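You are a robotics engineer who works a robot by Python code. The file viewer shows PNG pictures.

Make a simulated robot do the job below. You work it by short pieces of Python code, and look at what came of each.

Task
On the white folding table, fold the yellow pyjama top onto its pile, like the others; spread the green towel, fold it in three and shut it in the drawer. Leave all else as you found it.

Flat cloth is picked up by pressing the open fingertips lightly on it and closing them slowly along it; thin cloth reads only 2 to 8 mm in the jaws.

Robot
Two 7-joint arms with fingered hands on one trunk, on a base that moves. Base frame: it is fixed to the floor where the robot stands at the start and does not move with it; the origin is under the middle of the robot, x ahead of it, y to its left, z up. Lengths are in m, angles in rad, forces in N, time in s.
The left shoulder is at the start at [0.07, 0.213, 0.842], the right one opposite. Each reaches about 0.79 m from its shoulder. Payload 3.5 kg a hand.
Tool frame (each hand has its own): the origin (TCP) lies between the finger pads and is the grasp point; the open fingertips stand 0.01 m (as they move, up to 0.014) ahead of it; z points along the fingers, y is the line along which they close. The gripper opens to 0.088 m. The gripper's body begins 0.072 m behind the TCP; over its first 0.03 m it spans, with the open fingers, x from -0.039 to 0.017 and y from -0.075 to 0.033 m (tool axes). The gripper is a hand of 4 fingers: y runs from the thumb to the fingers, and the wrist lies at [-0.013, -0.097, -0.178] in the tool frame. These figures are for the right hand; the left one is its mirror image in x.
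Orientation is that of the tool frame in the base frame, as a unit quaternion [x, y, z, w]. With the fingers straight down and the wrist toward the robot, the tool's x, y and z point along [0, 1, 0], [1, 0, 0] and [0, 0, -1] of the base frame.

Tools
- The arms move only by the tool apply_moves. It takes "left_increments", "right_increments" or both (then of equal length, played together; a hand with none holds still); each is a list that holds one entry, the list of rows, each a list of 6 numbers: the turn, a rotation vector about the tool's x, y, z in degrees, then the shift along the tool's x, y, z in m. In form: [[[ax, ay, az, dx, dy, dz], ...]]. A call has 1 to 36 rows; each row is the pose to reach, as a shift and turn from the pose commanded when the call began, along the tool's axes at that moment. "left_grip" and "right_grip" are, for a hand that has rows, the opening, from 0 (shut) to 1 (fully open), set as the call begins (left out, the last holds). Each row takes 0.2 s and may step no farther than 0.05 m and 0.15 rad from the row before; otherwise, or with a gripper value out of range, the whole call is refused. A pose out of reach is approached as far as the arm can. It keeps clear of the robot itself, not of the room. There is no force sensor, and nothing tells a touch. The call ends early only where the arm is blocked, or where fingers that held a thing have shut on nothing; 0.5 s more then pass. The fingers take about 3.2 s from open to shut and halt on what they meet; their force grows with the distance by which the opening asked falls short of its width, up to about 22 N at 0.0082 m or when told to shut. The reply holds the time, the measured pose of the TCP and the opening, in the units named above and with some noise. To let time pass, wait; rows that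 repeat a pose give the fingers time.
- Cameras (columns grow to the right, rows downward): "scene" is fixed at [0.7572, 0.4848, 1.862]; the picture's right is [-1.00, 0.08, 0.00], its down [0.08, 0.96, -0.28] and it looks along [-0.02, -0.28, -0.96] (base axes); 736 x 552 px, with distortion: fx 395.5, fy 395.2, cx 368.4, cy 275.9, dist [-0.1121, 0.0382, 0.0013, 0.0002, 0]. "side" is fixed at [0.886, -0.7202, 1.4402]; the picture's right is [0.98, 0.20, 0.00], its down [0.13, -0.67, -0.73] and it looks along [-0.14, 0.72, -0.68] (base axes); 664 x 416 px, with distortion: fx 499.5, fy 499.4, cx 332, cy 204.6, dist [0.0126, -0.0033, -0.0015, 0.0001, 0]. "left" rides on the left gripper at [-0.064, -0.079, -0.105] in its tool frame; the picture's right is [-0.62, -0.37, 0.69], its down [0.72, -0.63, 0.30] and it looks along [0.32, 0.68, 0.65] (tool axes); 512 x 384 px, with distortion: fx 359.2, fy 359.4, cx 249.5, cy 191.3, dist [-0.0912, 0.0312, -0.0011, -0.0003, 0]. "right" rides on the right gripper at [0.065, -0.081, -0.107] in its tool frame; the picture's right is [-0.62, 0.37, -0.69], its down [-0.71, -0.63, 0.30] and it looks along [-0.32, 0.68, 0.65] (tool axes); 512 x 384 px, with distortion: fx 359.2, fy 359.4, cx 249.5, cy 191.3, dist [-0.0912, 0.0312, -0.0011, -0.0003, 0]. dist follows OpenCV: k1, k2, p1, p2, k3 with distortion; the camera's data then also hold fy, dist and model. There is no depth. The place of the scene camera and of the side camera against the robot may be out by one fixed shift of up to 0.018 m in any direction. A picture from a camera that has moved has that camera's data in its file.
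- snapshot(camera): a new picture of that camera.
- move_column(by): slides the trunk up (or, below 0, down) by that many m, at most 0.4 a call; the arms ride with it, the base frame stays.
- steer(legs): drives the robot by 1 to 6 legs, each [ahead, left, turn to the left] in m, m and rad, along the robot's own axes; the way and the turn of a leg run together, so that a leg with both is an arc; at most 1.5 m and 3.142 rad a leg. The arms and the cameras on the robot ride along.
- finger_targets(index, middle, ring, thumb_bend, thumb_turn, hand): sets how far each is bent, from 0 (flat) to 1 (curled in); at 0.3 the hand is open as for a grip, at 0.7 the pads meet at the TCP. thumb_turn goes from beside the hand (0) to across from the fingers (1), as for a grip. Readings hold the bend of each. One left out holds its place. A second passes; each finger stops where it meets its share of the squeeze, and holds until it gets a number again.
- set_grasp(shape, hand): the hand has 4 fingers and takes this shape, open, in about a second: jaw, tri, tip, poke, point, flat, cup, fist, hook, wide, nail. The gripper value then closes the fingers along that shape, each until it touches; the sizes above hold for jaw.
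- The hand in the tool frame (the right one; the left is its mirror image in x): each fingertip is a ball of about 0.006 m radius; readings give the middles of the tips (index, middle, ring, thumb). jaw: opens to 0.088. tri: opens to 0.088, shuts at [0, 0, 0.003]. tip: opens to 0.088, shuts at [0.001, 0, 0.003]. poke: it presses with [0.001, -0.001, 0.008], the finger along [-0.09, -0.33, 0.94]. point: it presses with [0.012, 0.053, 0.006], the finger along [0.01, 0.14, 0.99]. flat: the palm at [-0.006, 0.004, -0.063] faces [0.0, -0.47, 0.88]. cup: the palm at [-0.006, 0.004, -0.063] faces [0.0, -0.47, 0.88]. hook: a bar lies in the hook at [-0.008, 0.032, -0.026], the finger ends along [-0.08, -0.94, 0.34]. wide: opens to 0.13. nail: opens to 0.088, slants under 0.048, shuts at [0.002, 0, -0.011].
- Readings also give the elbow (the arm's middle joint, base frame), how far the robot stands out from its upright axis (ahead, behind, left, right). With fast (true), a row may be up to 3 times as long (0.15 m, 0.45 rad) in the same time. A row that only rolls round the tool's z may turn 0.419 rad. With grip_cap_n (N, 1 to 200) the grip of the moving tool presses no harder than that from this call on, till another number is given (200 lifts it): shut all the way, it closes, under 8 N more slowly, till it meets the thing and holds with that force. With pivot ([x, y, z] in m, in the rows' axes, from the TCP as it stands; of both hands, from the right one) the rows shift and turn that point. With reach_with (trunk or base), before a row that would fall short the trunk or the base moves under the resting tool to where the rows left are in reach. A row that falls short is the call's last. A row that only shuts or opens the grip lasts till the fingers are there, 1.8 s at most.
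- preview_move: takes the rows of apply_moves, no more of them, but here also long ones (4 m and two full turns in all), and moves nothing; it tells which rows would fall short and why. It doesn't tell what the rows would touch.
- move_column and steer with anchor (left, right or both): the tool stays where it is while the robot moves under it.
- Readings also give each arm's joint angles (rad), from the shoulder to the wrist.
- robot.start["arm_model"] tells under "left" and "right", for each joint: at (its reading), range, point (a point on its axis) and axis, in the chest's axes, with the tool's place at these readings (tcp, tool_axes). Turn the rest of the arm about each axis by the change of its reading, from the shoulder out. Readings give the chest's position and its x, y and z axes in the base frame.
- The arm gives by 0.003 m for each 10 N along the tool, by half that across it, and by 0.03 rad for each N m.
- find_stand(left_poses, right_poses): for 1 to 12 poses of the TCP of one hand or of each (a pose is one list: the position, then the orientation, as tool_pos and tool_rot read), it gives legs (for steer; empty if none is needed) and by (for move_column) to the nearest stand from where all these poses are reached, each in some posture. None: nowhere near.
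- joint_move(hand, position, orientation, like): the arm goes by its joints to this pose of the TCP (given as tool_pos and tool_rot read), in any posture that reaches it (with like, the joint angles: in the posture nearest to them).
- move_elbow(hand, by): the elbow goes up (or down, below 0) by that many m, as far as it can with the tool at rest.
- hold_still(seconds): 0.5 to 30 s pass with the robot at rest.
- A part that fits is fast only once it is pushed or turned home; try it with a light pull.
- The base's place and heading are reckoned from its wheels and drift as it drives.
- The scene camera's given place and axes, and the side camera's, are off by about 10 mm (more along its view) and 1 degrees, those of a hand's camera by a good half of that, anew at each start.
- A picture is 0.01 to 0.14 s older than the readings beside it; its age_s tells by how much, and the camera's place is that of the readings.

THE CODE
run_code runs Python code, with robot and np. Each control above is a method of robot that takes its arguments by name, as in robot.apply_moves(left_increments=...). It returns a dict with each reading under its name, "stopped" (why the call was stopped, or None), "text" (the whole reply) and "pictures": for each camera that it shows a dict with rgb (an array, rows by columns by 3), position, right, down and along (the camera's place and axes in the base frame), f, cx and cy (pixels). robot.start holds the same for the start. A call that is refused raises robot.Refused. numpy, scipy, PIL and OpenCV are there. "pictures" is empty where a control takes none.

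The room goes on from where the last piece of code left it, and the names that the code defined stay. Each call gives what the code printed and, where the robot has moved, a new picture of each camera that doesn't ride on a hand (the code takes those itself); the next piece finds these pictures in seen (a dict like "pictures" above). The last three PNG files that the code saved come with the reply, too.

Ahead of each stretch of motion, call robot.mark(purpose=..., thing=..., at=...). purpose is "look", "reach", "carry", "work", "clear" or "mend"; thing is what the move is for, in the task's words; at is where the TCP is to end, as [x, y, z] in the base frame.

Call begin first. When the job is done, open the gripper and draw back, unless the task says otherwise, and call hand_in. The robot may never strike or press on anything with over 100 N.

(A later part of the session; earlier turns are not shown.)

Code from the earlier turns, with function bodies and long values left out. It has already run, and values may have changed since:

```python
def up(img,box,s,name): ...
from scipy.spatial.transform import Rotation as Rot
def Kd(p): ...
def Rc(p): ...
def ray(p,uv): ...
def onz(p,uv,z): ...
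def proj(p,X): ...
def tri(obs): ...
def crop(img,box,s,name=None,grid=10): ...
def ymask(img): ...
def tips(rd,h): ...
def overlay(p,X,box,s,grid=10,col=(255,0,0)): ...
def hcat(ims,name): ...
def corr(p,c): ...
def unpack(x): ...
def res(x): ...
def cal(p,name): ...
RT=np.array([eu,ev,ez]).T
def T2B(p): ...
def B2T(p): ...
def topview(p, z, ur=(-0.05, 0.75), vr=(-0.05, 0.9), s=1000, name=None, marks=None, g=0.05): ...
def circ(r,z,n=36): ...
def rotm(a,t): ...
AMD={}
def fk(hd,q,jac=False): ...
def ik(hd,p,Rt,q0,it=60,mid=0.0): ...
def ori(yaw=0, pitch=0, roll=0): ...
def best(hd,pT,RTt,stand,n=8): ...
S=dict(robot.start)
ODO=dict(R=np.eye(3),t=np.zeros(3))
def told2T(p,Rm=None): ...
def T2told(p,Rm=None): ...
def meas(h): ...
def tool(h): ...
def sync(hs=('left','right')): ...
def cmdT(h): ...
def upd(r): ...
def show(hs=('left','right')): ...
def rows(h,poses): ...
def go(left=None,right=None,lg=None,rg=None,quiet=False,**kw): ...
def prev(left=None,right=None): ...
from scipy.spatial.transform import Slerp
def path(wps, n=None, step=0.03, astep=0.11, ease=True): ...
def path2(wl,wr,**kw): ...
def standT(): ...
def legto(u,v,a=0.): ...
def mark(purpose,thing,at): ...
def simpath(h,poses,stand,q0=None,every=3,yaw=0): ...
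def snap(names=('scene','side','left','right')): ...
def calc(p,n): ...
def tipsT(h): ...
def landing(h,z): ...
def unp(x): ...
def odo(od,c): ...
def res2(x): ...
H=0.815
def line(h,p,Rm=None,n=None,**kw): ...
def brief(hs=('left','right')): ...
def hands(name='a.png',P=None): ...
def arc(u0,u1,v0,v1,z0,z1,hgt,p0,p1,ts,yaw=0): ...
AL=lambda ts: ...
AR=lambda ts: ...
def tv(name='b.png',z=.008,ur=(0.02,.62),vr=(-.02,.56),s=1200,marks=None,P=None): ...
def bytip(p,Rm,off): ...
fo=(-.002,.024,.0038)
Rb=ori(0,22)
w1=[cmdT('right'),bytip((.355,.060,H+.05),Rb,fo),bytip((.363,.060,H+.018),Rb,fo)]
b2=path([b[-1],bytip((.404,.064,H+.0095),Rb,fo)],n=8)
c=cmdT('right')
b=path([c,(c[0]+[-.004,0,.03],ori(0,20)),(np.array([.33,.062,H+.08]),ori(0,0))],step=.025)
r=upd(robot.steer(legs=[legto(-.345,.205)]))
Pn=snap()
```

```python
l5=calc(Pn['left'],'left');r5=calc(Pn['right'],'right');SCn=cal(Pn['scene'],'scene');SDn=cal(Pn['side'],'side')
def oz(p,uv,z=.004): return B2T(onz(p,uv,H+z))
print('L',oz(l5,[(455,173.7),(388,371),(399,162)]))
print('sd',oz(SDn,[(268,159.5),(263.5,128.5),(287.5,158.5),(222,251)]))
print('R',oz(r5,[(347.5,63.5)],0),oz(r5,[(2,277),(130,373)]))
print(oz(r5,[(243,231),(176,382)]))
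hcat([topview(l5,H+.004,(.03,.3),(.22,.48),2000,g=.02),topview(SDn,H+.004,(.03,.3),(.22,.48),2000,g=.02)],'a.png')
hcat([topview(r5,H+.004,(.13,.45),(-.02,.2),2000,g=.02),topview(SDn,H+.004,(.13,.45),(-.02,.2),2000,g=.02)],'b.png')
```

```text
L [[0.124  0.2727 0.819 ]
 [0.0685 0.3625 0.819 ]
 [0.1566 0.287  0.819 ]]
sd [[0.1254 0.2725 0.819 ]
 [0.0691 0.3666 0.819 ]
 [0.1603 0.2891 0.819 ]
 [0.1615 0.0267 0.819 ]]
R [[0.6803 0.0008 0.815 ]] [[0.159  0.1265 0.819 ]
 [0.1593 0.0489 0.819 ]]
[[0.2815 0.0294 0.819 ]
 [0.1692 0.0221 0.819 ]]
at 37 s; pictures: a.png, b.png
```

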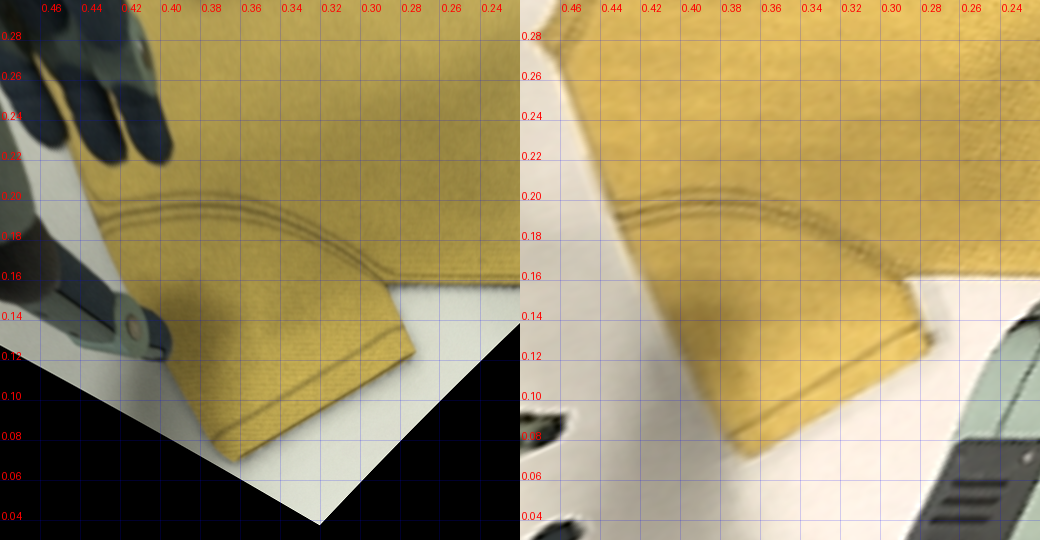

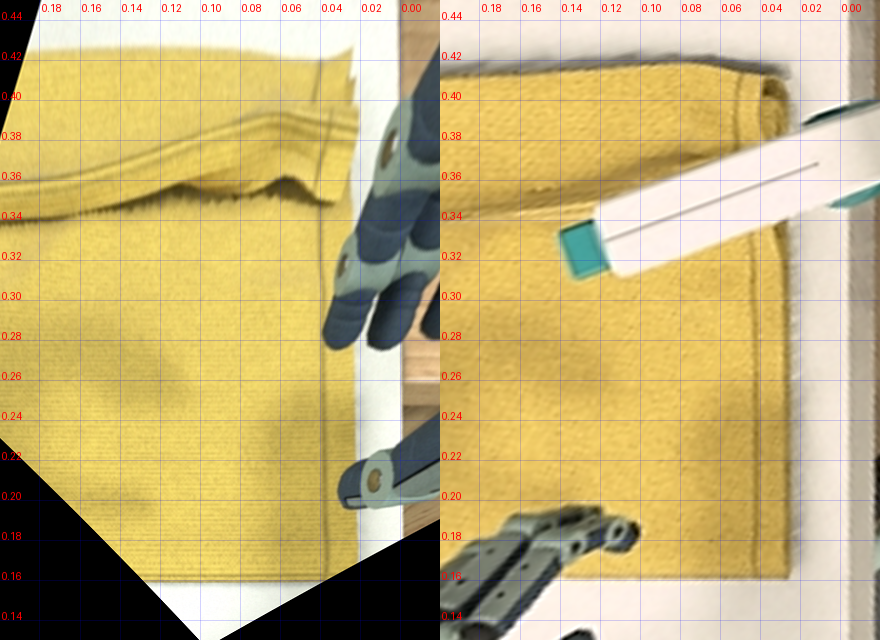

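```python
def shiftodo(du,dv): ODO['t']=ODO['t']+RT@np.array([du,dv,0])
shiftodo(.0025,.0025)
PL=np.array([.103,.359]);PR=np.array([.185,.058])
mark('reach','yellow pyjama top',np.r_[PL,H+.011])
a,b=path2([cmdT('left'),(np.r_[PL,H+.035],ori()),(np.r_[PL,H+.015],ori())],[cmdT('right'),(np.r_[PR,H+.035],ori()),(np.r_[PR,H+.015],ori())],step=.015)
r=prev(a,b)
go(a,b,lg=.35,rg=.33,quiet=True);brief()
go(line('left',np.r_[PL,H+.011],n=2),line('right',np.r_[PR,H+.011],n=2),quiet=True);brief()
Pn=snap();hands()
```

```text
every row is in reach
left fingertips at the last pose, as now bent (base frame): [[0.62, 0.109, 0.827], [0.622, 0.123, 0.827], [0.625, 0.136, 0.83], [0.568, 0.123, 0.827]]
right fingertips at the last pose, as now bent (base frame): [[0.649, -0.192, 0.826], [0.647, -0.205, 0.826], [0.644, -0.219, 0.83], [0.6, -0.188, 0.827]]
left cmd z-H 0.0150 dev [-0.1  0.2  0.7] rot [0.2 0.  0.1] open 0.0279 tips z [4.  4.4 0.9 3. ] y [ 21.6  20.9  20.3 -21.5] chest 1.012
right cmd z-H 0.0150 dev [0.  0.1 0.2] rot [0.1 0.2 0.1] open 0.0294 tips z [4.4 3.4 0.3 1.9] y [ 21.3  20.3  21.  -20.8] chest 1.012
left cmd z-H 0.0110 dev [-0.4 -0.4  2.8] rot [0.2 0.  0.1] open 0.0298 tips z [4.  3.1 0.9 3. ] y [ 21.6  22.2  20.3 -21.5] chest 1.012
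right cmd z-H 0.0110 dev [-0.4 -0.   1.7] rot [0.2 0.  0.1] open 0.0295 tips z [4.4 3.4 0.3 1.9] y [ 21.3  20.3  21.  -20.8] chest 1.012
at 40 s; pictures: scene, side, a.png
```

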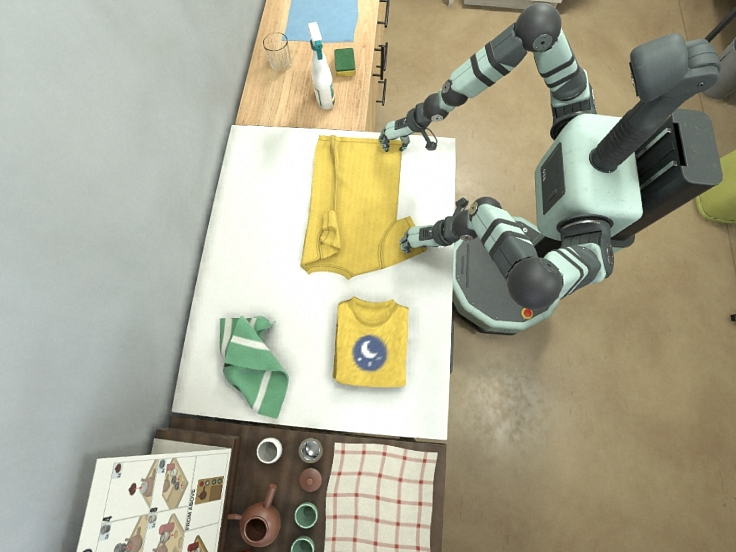

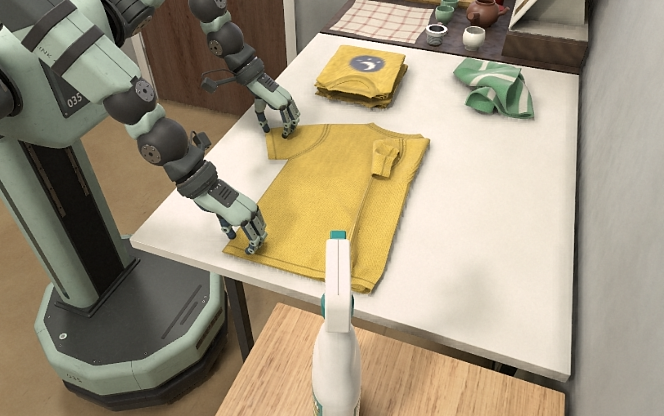

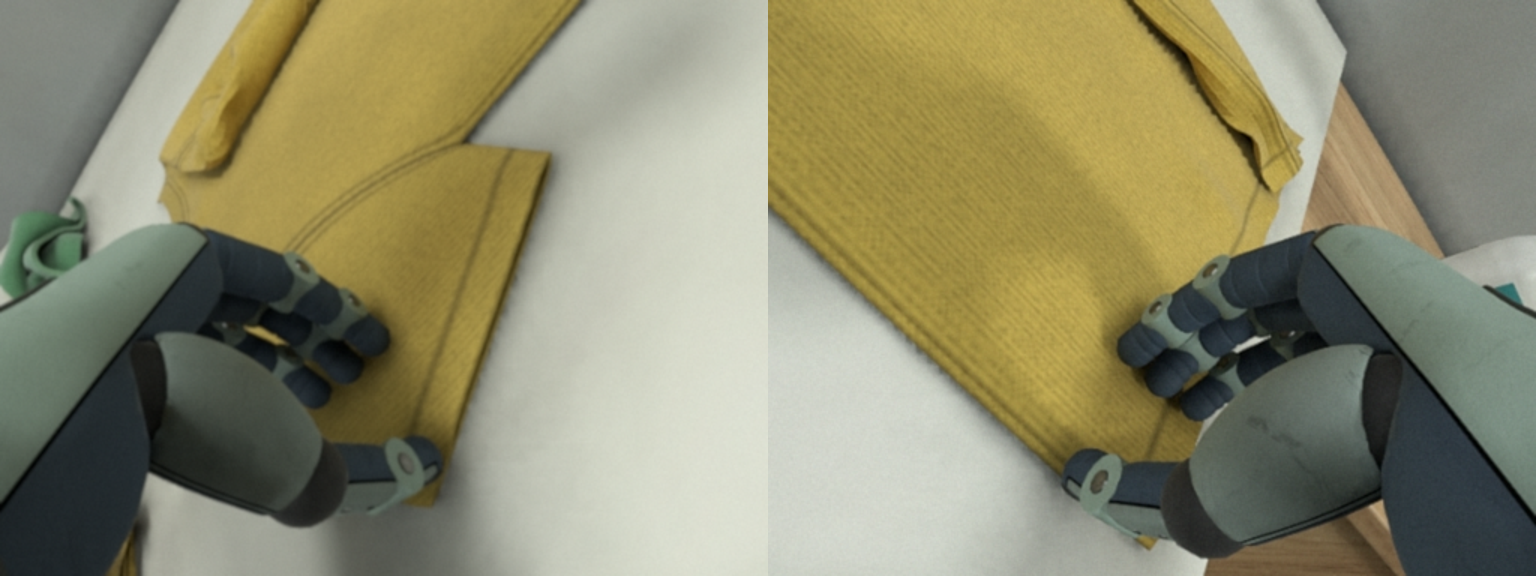

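```python
mark('work','yellow pyjama top',(.352,.359,H+.034))
a=line('left',(PL[0]+.017,PL[1],H+.011),ori(0,-1.5),n=6,ease=False);b=line('right',(PR[0]+.017,PR[1],H+.010),ori(0,-1.5),n=6,ease=False)
go(a+[a[-1]]*2,b+[b[-1]]*2,lg=0,rg=0,quiet=True);brief()
Pn=snap();hands()
AL=lambda ts:arc(PL[0]+.017,.352,.359,.359,.011,.036,.080,-1.5,15,ts)
AR=lambda ts:arc(PR[0]+.017,.291,.058,.057,.010,.024,.030,-1.5,15,ts)
prev(AL(np.linspace(0,1,17)[1:]),AR(np.linspace(0,1,17)[1:]))
ts=np.linspace(0,.4,8)[1:]
go(AL(ts),AR(ts),quiet=True);brief()
Pn=snap();hands('b.png');crop(Pn['side']['rgb'],(200,70,440,300),4,'c.png',20)
```

```text
left cmd z-H 0.0110 dev [-0.9 -1.1  3.3] rot [-0.2  0.  -0.1] open 0.0 tips z [ 2.8  4.9 -0.5  3.9] y [ 1.3  2.5 -1.4 -7.3] chest 1.012
right cmd z-H 0.0100 dev [-1.5  0.9  3.1] rot [ 0.3 -0.1  0.1] open 0.0 tips z [2.6 2.8 0.  3.3] y [ 1.9  2.5 -2.1 -9.2] chest 1.012
every row is in reach
left fingertips at the last pose, as now bent (base frame): [[0.839, 0.07, 0.848], [0.843, 0.085, 0.847], [0.843, 0.099, 0.852], [0.833, 0.078, 0.85]]
right fingertips at the last pose, as now bent (base frame): [[0.731, -0.207, 0.836], [0.729, -0.219, 0.836], [0.724, -0.234, 0.84], [0.719, -0.211, 0.839]]
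left cmd z-H 0.0957 dev [-0.4 -0.3  0.2] rot [ 0.1 -0.1 -0.2] open 0.0 tips z [ 3.7  4.9 -0.5  3.8] y [ 2.1  2.5 -1.4 -5.6] chest 1.0121
right cmd z-H 0.0434 dev [-0.9 -0.2  0.9] rot [-0.   0.  -0.1] open 0.0 tips z [2.6 2.8 0.  3.4] y [ 1.9  2.5 -2.1 -8.3] chest 1.0121
at 46 s; pictures: scene, side, a.png, b.png, c.png
```

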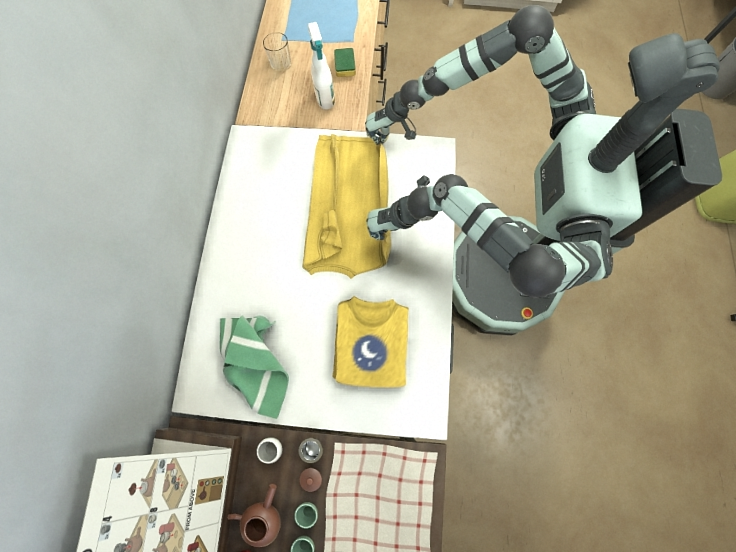

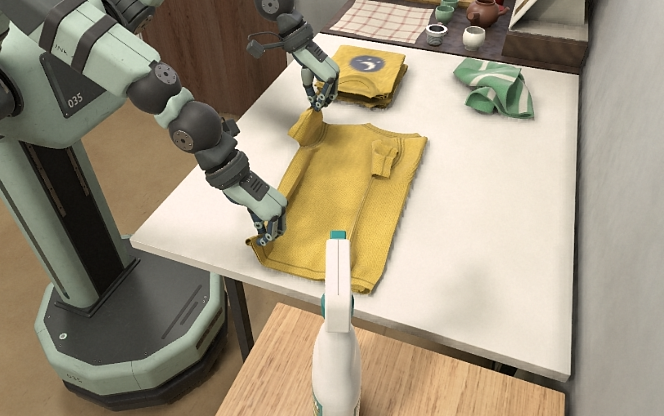

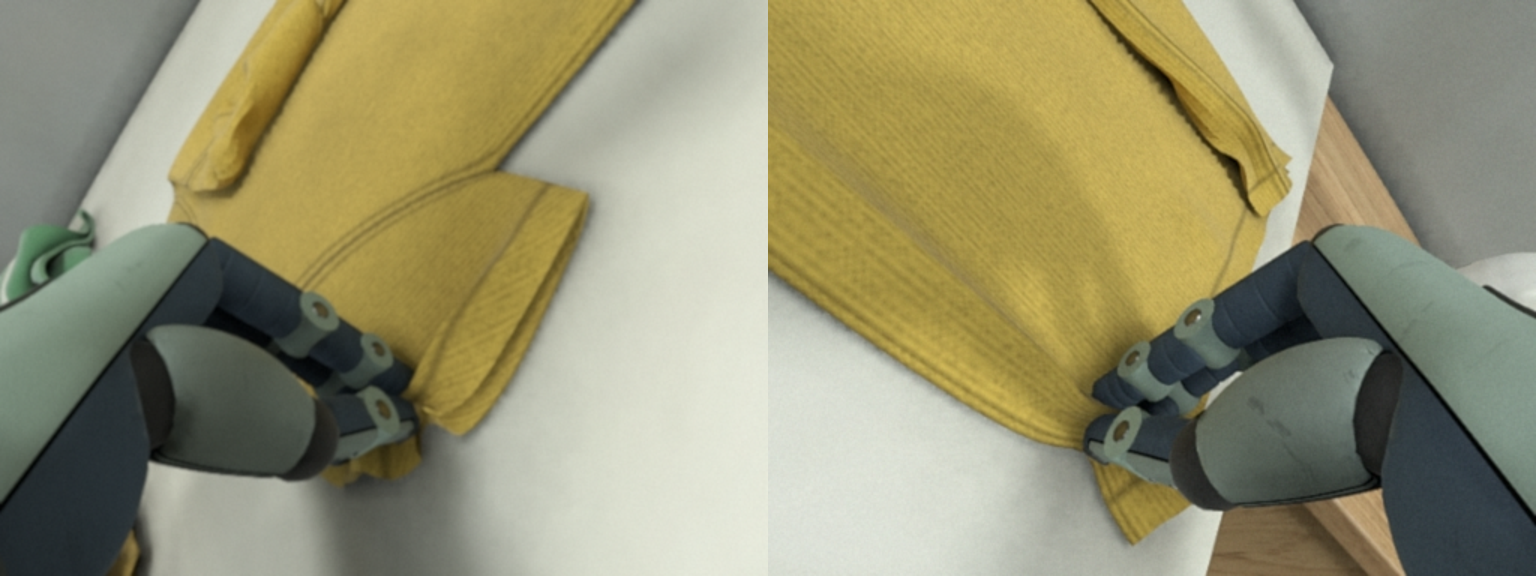

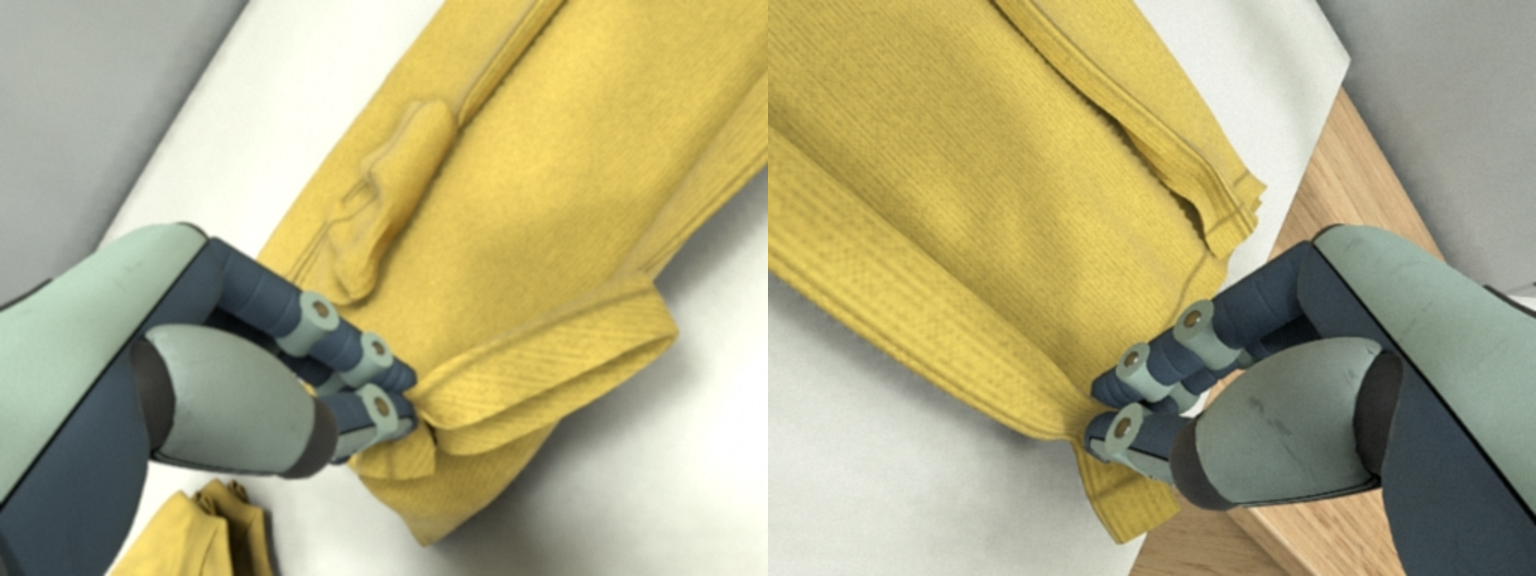

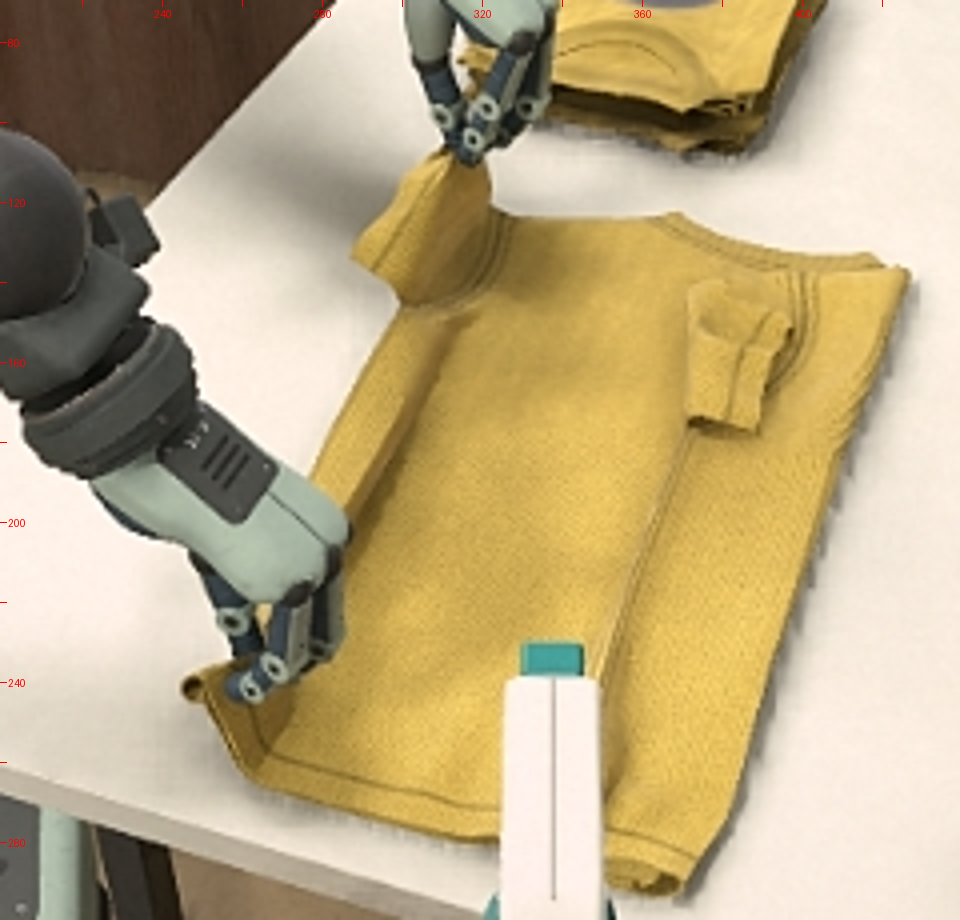

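```python
ts=np.linspace(.4,1,11)[1:]
go(AL(ts),AR(ts),quiet=True);brief()
Pn=snap();hands();tv();crop(Pn['side']['rgb'],(220,90,460,320),4,'c.png',20)
```

```text
left cmd z-H 0.0360 dev [ 0.4  0.3 -0.2] rot [ 0.3 -0.2 -0.1] open 0.0 tips z [ 3.7  4.9 -0.5  2.7] y [ 2.1  2.5 -1.4 -5.1] chest 1.0121
right cmd z-H 0.0240 dev [-0.1 -0.6  0.3] rot [ 0.2 -0.1 -0. ] open 0.0 tips z [2.6 2.8 0.  3.6] y [ 1.9  2.5 -2.1 -8.2] chest 1.0121
at 51 s; pictures: scene, side, a.png, b.png, c.png
```

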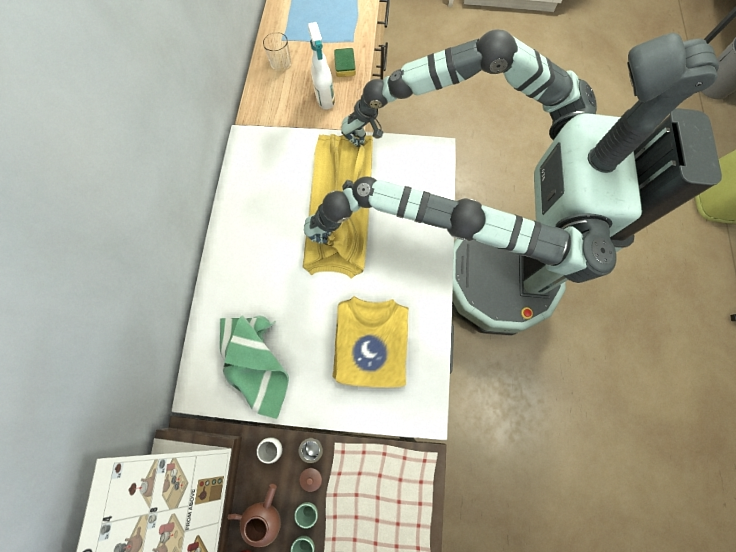

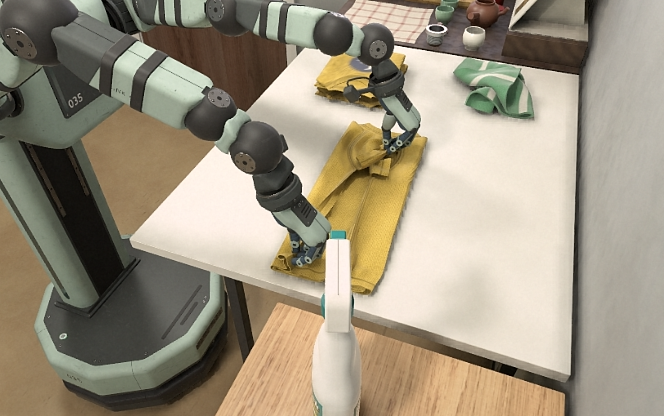

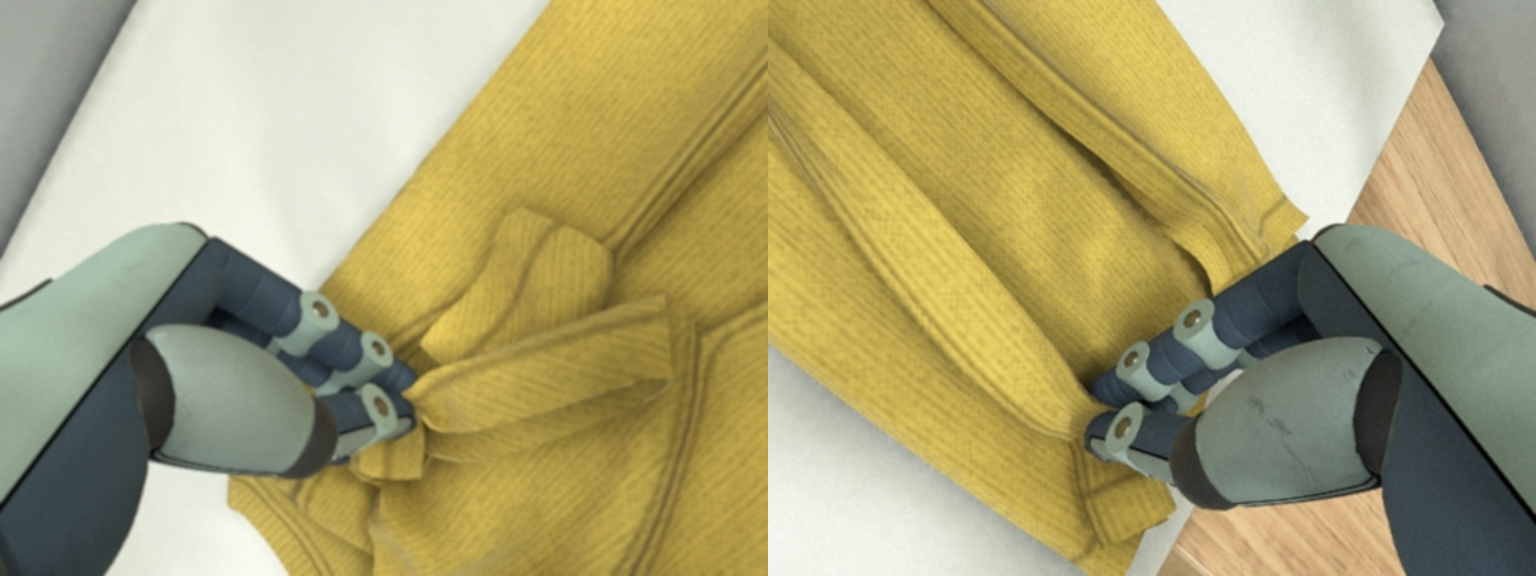

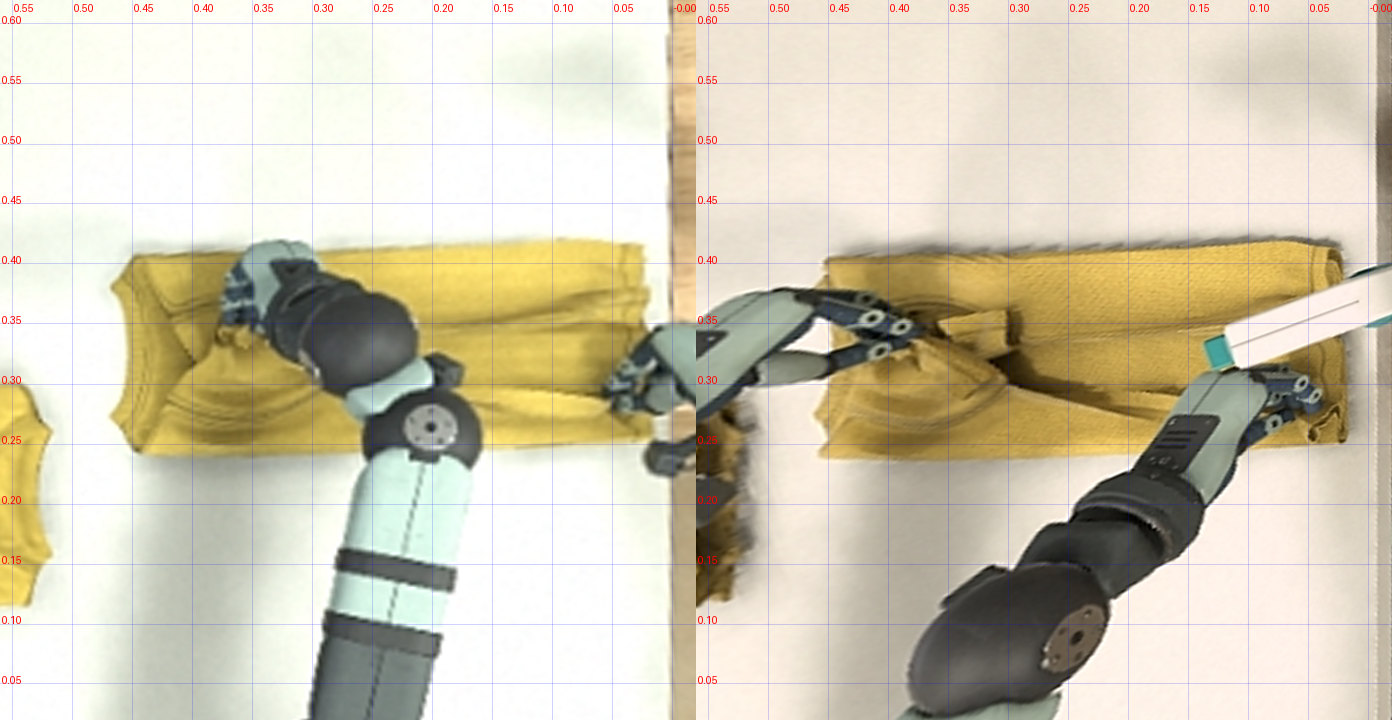

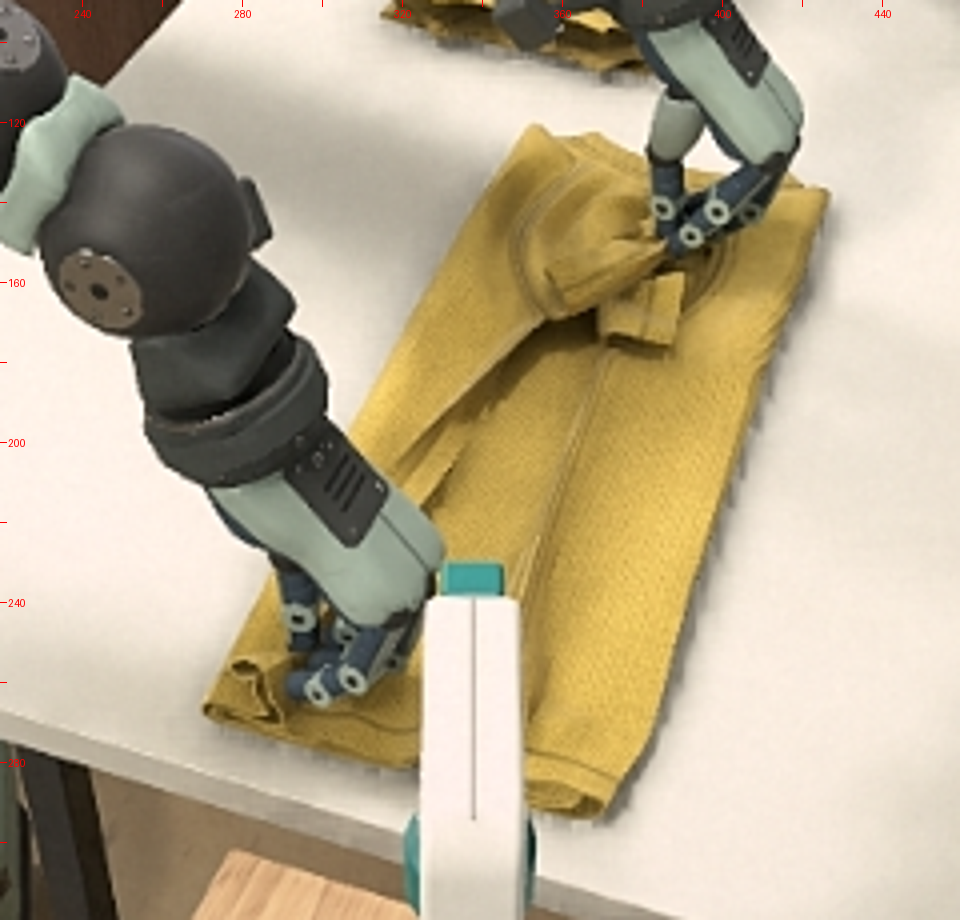

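```python
mark('clear','yellow pyjama top',(.35,.359,H+.09))
cl=cmdT('left');cr=cmdT('right')
a=line('left',cl[0]+[.004,0,.0],n=5,ease=False);b=line('right',cr[0]+[.002,0,.002],n=5,ease=False)
a+=path([a[-1],(a[-1][0]+[.006,0,.025],ori(0,15)),(np.array([.36,.35,H+.10]),ori(0,5))],n=7)
b+=path([b[-1],(b[-1][0]+[.006,0,.025],ori(0,15)),(np.array([.30,.057,H+.09]),ori(0,5))],n=7)
go(a,b,lg=.33,rg=.33,quiet=True);brief()
Pn=snap();hands();tv();crop(Pn['side']['rgb'],(220,90,460,320),4,'c.png',20)
```

```text
left cmd z-H 0.1000 dev [-0.3 -0.3  1.1] rot [ 0.3 -0.   0.1] open 0.0284 tips z [4.1 3.7 0.2 2. ] y [ 20.8  20.4  20.4 -20.7] chest 1.0122
right cmd z-H 0.0900 dev [-0.5 -0.3  0.4] rot [ 0.1  0.3 -0.1] open 0.0288 tips z [ 2.6  3.6 -0.9  3. ] y [ 19.7  21.   20.5 -20.3] chest 1.0122
at 55 s; pictures: scene, side, a.png, b.png, c.png
```

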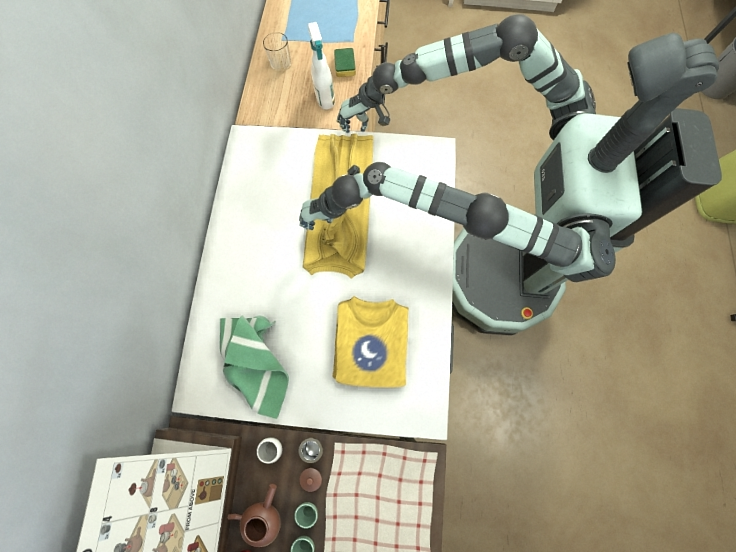

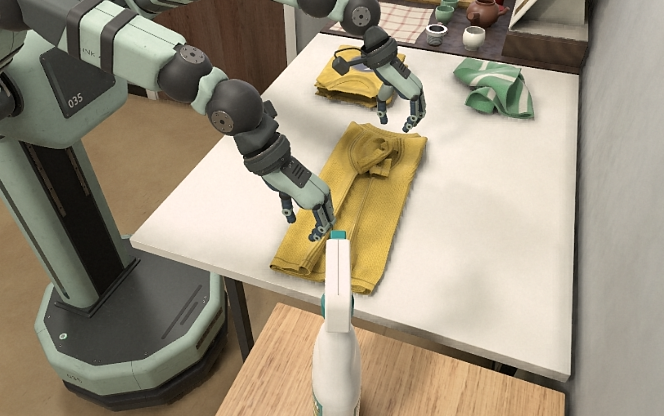

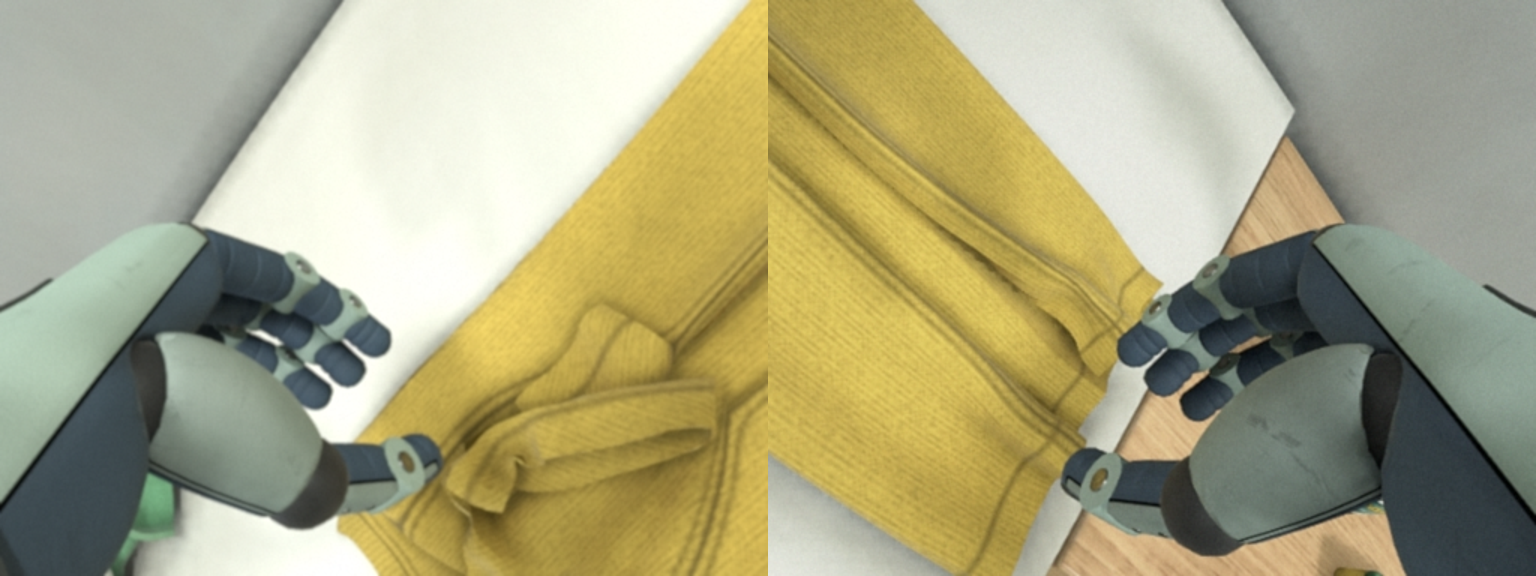

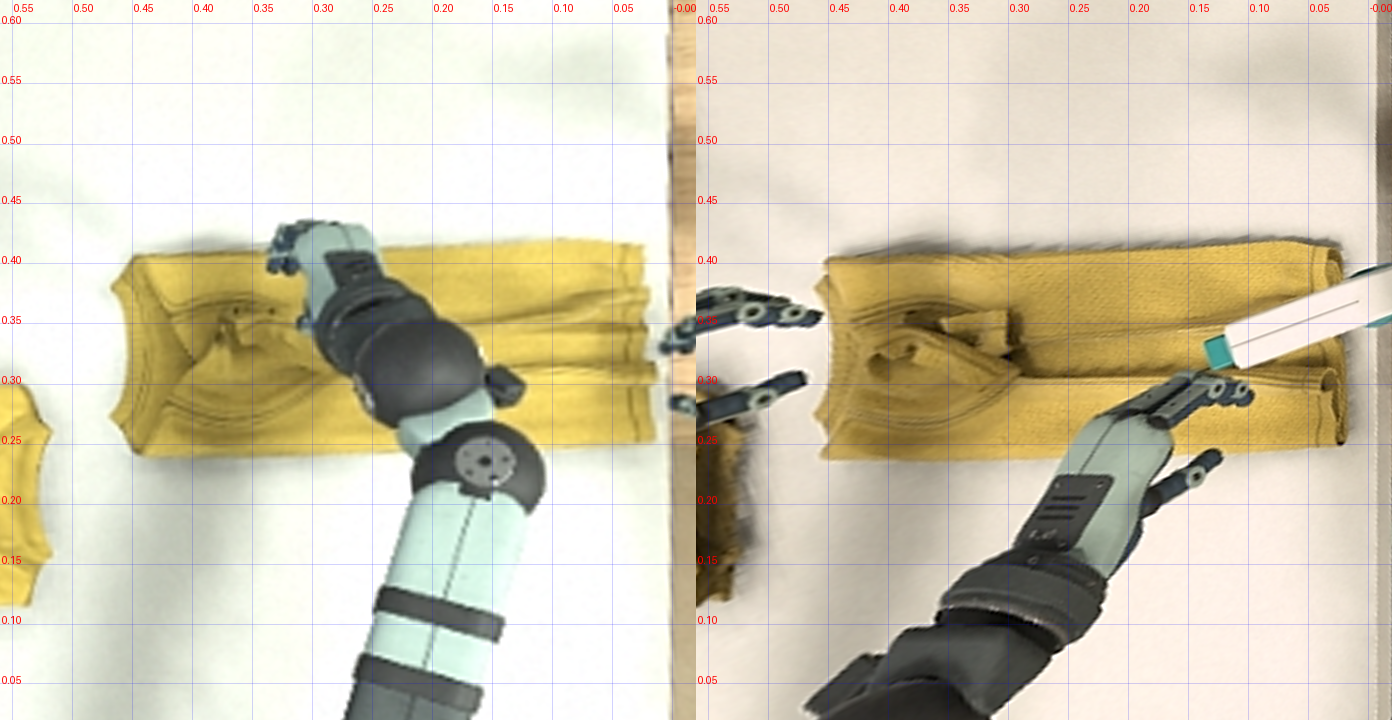

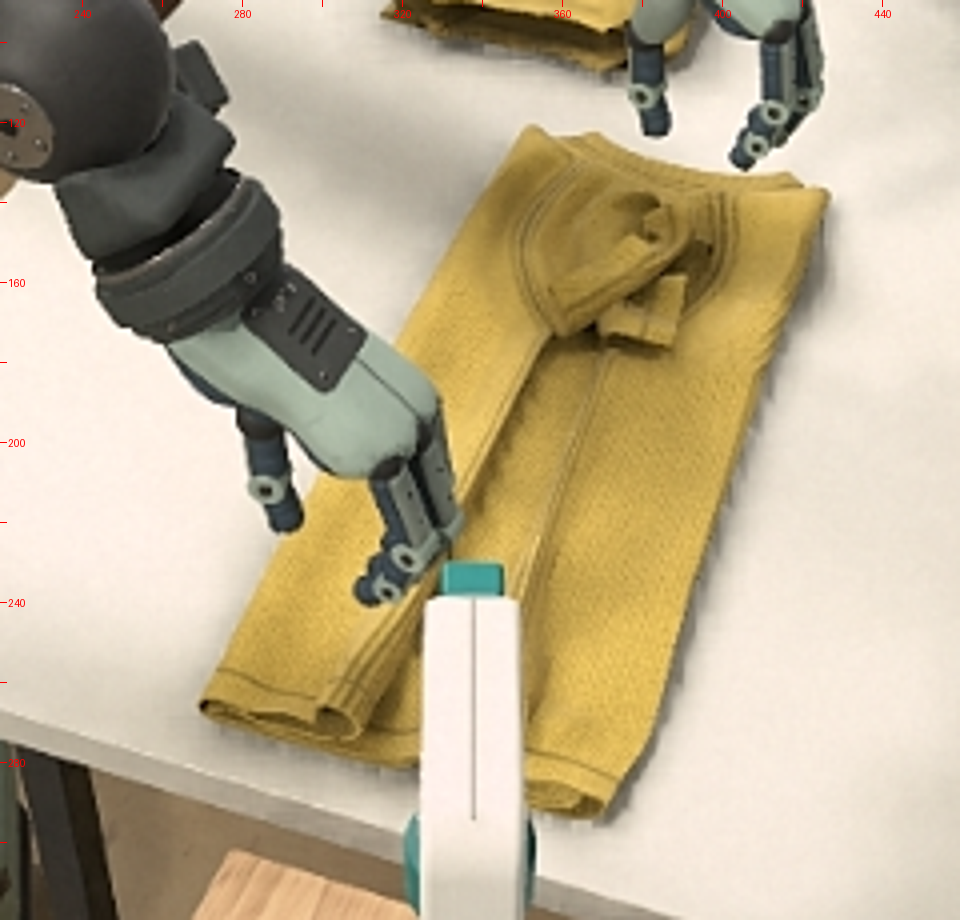

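```python
def Rz(d): return Rot.from_euler('z',d,degrees=True).as_matrix()
def Ru(d): return Rot.from_euler('x',d,degrees=True).as_matrix()
def Rv(d): return Rot.from_euler('y',d,degrees=True).as_matrix()
def lean(yaw,toward=0,side=0):
    # hand upright with this yaw, then leaned toward the robot (deg) and toward +v (deg)
    return Ru(-side)@Rv(-toward)@ori(yaw)
print(-lean(0,30,0)[:,2],-lean(0,0,30)[:,2])
def reachable(h,p,Rm,st,q0s):
    Rr=Rz(st[3]);pl=Rr.T@(np.array(p)-np.array(st[:3]));m=AMD[h];bst=None
    for q0 in q0s:
        q,e,er,ps=ik(h,pl,Rr.T@Rm,q0,it=40,mid=.1)
        mg=np.min(np.minimum(q-m['rng'][:,0],m['rng'][:,1]-q));sc_=mg if e+.2*er<.002 else -(e+.2*er)*10
        if bst is None or sc_>bst[0]:bst=(sc_,q,Rr@ps[3]+np.array(st[:3]))
    return bst
qL=np.array(S['left_joint angles']);qR=np.array(S['right_joint angles']);print(qL,qR)
import itertools
out=[]
for (su,sv),hd,tw in itertools.product([(-.216,.205),(-.2,.25),(-.17,.3)],[-15,0],[15,30]):
    st=(su,sv,1.012,hd)
    rr=[reachable('left',(.397,.05,H+.015),lean(-85,tw,0),st,[qL])[0],reachable('left',(.385,.43,H+.035),lean(-85,tw,15),st,[qL])[0],
        reachable('right',(.272,.047,H+.015),lean(75,tw,0),st,[qR])[0],reachable('right',(.262,.43,H+.035),lean(75,tw,15),st,[qR])[0],reachable('right',(.262,.43,H+.035),lean(75,tw,0),st,[qR])[0]]
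    print(st,tw,np.round(rr,2))
```

```text
[-0.5   -0.     0.866] [-0.     0.5    0.866]
[ 2.094 -0.007  0.52   0.745  0.684 -0.653 -0.476] [ 2.41  -0.051  0.117  1.349  0.108 -0.501  0.028]
(-0.216, 0.205, 1.012, -15) 15 [ 0.52  0.47  0.49 -1.25 -0.66]
(-0.216, 0.205, 1.012, -15) 30 [ 0.52  0.24  0.52 -1.24 -0.45]
(-0.216, 0.205, 1.012, 0) 15 [ 0.11  0.92  0.46 -0.13  0.1 ]
(-0.216, 0.205, 1.012, 0) 30 [0.18 0.8  0.35 0.03 0.12]
(-0.2, 0.25, 1.012, -15) 15 [ 0.41  0.45  0.56 -0.66  0.03]
(-0.2, 0.25, 1.012, -15) 30 [ 0.42  0.25  0.55 -0.54  0.05]
(-0.2, 0.25, 1.012, 0) 15 [-0.06  0.85  0.41  0.08  0.18]
(-0.2, 0.25, 1.012, 0) 30 [0.07 0.76 0.33 0.1  0.2 ]
(-0.17, 0.3, 1.012, -15) 15 [0.3  0.43 0.54 0.03 0.13]
(-0.17, 0.3, 1.012, -15) 30 [0.3  0.28 0.49 0.05 0.14]
(-0.17, 0.3, 1.012, 0) 15 [-0.35  0.79  0.35  0.17  0.29]
(-0.17, 0.3, 1.012, 0) 30 [0.03 0.7  0.29 0.19 0.28]
at 55 s; pictures: none, as the robot has not moved
```

```python
def level(h,Rm,half=.023,fi=0):
    # pitch so that thumb and index tips are equally high
    sx=-1 if h=='left' else 1
    f=np.array([.005*sx if fi==0 else -.009*sx,half,.0035]);t=np.array([0,-half,.0027])
    for _ in range(3):
        d=(Rm@(f-t))[2];Rm=Rm@Rot.from_euler('x',d/(2*half)/abs(Rm[2,2])).as_matrix()
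    return Rm,(Rm@t)[2]
def segd(a,b,c,d):
    s=np.linspace(0,1,15)[:,None];A=a+(b-a)*s;B=c+(d-c)*s
    return np.linalg.norm(A[:,None]-B[None],axis=2).min()
def caps(h,q,st):
    p,Rm,ps=fk(h,q);Rr=Rz(st[3]);o=np.array(st[:3]);sx=-1 if h=='left' else 1
    f=lambda x:Rr@x+o;tl=lambda v:f(p+Rm@(np.array(v)*[sx,1,1]))
    return dict(up=(f(ps[1]),f(ps[3]),.055),fore=(f(ps[3]),f(ps[5]),.05),wrist=(f(ps[5]),f(ps[6]),.047),palm=(f(ps[6]),tl((-.01,.012,-.07)),.032),fing=(tl((-.01,.02,-.06)),tl((-.009,.012,0)),.02),cam=(tl((.068,-.085,-.112)),tl((.03,-.075,-.13)),.022))
def sim2(a,b,st,q0=None,every=4):
    qs=dict(q0 or {h:np.array(S[h+'_joint angles']) for h in('left','right')});Rr=Rz(st[3]);n=max(len(a),len(b))
    for i in range(n):
        s='';
        for h,ps_ in(('left',a),('right',b)):
            p,Rm=ps_[min(i,len(ps_)-1)];q,e,er,ps=ik(h,Rr.T@(np.array(p)-np.array(st[:3])),Rr.T@Rm,qs[h],it=25,mid=.05);qs[h]=q;m=AMD[h]
            mg=np.minimum(q-m['rng'][:,0],m['rng'][:,1]-q);s+=' %s %s e%.3f mg%.2f(j%d)'%(h[0],np.round(np.array(p)-[0,0,H],3),e+.2*er,mg.min(),mg.argmin()+1)
        A=caps('left',qs['left'],st);B=caps('right',qs['right'],st)
        d=min((segd(A[x][0],A[x][1],B[y][0],B[y][1])-A[x][2]-B[y][2],x,y) for x in A for y in B)
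        bo=min(segd(v[0],v[1],np.array([.40,-.085,1.04]),np.array([.435,-.18,1.03]))-v[2]-.025 for v in list(B.values())+list(A.values()))
        if i%every==0 or i==n-1:print(i,s,'gap %.3f %s-%s bottle %.2f'%(*d,bo))
    return qs
RL0,zl=level('left',lean(-90,20));RR0,zr=level('right',lean(85,20));print(zl,zr)
st=(-.18,.29,1.012,-7)
def ride(h,st):
    u0,v0,a0=standT();p,Rm=cmdT(h);dR=Rz(st[3]-np.degrees(a0));return dR@(p-[u0,v0,0])+[st[0],st[1],0],dR@Rm
PL=np.array([.398,.053]);PR=np.array([.272,.051])
wl=[ride('left',st),((.43,.18,H+.11),lean(-60,15)),(np.r_[PL,H+.04],RL0)];wr=[ride('right',st),((.31,.04,H+.09),lean(55,12)),(np.r_[PR,H+.04],RR0)]
a,b=path2(wl,wr);qs=sim2(a,b,st,every=2)
def arc2(p0,p1,R0,R1,hgt,ts):
    sl=Slerp([0,1],Rot.from_matrix(np.array([R0,R1])));p0=np.array(p0,float);p1=np.array(p1,float)
    return [(p0+(p1-p0)*(1-np.cos(np.pi*t))/2+[0,0,hgt*np.sin(np.pi*t)],sl(t).as_matrix()) for t in ts]
ts=np.linspace(0,1,21)
q2=sim2(arc2((.398,.07,H+.015),(.386,.405,H+.038),RL0,lean(-90,20,10),.105,ts),arc2((.272,.068,H+.015),(.261,.405,H+.038),RR0,lean(85,20,5),.105,ts),st,qs,every=2)
```

```text
-0.0037633738387399733 -0.00376161129638479
0  l [0.531 0.337 0.101] e0.000 mg0.38(j2) r [0.434 0.057 0.09 ] e0.000 mg0.40(j2) gap 0.126 cam-cam bottle 0.06
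2  l [0.514 0.321 0.104] e0.000 mg0.45(j2) r [0.414 0.052 0.09 ] e0.000 mg0.52(j1) gap 0.135 cam-cam bottle 0.06
4  l [0.491 0.294 0.107] e0.000 mg0.51(j2) r [0.388 0.047 0.09 ] e0.000 mg0.47(j1) gap 0.148 cam-cam bottle 0.06
6  l [0.47  0.263 0.109] e0.000 mg0.55(j2) r [0.364 0.043 0.09 ] e0.000 mg0.43(j1) gap 0.162 cam-cam bottle 0.06
8  l [0.452 0.23  0.11 ] e0.000 mg0.56(j2) r [0.342 0.041 0.09 ] e0.000 mg0.42(j1) gap 0.149 cam-palm bottle 0.07
10  l [0.436 0.195 0.11 ] e0.000 mg0.55(j2) r [0.322 0.04  0.09 ] e0.000 mg0.43(j1) gap 0.120 palm-palm bottle 0.08
12  l [0.422 0.157 0.106] e0.000 mg0.50(j2) r [0.304 0.04  0.089] e0.000 mg0.46(j1) gap 0.092 palm-palm bottle 0.09
14  l [0.41  0.115 0.083] e0.000 mg0.40(j2) r [0.289 0.043 0.073] e0.000 mg0.52(j1) gap 0.067 palm-palm bottle 0.10
16  l [0.402 0.074 0.055] e0.000 mg0.27(j2) r [0.277 0.048 0.051] e0.000 mg0.56(j4) gap 0.052 cam-palm bottle 0.11
18  l [0.398 0.053 0.04 ] e0.000 mg0.20(j2) r [0.272 0.051 0.04 ] e0.000 mg0.56(j4) gap 0.039 cam-palm bottle 0.11
0  l [0.398 0.07  0.015] e0.000 mg0.26(j2) r [0.272 0.068 0.015] e0.000 mg0.53(j4) gap 0.039 cam-palm bottle 0.12
2  l [0.398 0.078 0.048] e0.000 mg0.30(j2) r [0.272 0.076 0.048] e0.000 mg0.52(j4) gap 0.039 cam-palm bottle 0.12
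4  l [0.397 0.102 0.079] e0.000 mg0.39(j2) r [0.271 0.1   0.079] e0.000 mg0.51(j4) gap 0.038 cam-palm bottle 0.13
6  l [0.396 0.139 0.105] e0.000 mg0.52(j2) r [0.27  0.137 0.105] e0.000 mg0.51(j4) gap 0.038 cam-palm bottle 0.16
8  l [0.394 0.186 0.123] e0.000 mg0.66(j2) r [0.268 0.184 0.123] e0.000 mg0.52(j4) gap 0.037 cam-palm bottle 0.19
10  l [0.392 0.238 0.131] e0.000 mg0.72(j1) r [0.266 0.236 0.131] e0.000 mg0.55(j4) gap 0.037 cam-palm bottle 0.23
12  l [0.39  0.289 0.13 ] e0.000 mg0.68(j1) r [0.265 0.289 0.13 ] e0.000 mg0.61(j4) gap 0.036 cam-palm bottle 0.25
14  l [0.388 0.336 0.118] e0.000 mg0.67(j1) r [0.263 0.336 0.118] e0.000 mg0.63(j2) gap 0.036 cam-palm bottle 0.27
16  l [0.387 0.373 0.098] e0.000 mg0.68(j1) r [0.262 0.373 0.098] e0.000 mg0.50(j2) gap 0.035 cam-palm bottle 0.27
18  l [0.386 0.397 0.07 ] e0.000 mg0.72(j1) r [0.261 0.397 0.07 ] e0.000 mg0.41(j2) gap 0.035 cam-palm bottle 0.27
20  l [0.386 0.405 0.038] e0.000 mg0.78(j1) r [0.261 0.405 0.038] e0.000 mg0.36(j2) gap 0.035 cam-palm bottle 0.26
at 55 s; pictures: none, as the robot has not moved
```

```python
mark('reach','yellow pyjama top',np.r_[PL,H+.04])
r=upd(robot.steer(legs=[legto(st[0],st[1],np.radians(st[3]))]));sync();print(r['stopped'],standT())
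if not r['stopped']:
    wl=[cmdT('left'),((.43,.18,H+.11),lean(-60,15)),(np.r_[PL,H+.045],RL0)];wr=[cmdT('right'),((.31,.04,H+.09),lean(55,12)),(np.r_[PR,H+.045],RR0)]
    a,b=path2(wl,wr);r=prev(a,b)
    if 'fall short' not in r['text']:
        go(a,b,lg=.39,rg=.39)
Pn=snap();hands();tv();crop(Pn['side']['rgb'],(220,140,460,340),4,'c.png',20)
```

```text
stopped in leg 1: the robot was blocked (the scanner: something stands in the base's way); the commanded pose is now the measured one (np.float64(-0.1823592219370321), np.float64(0.2850630360982533), np.float64(-0.12203966435521509))
at 61 s; pictures: scene, side, a.png, b.png, c.png
```

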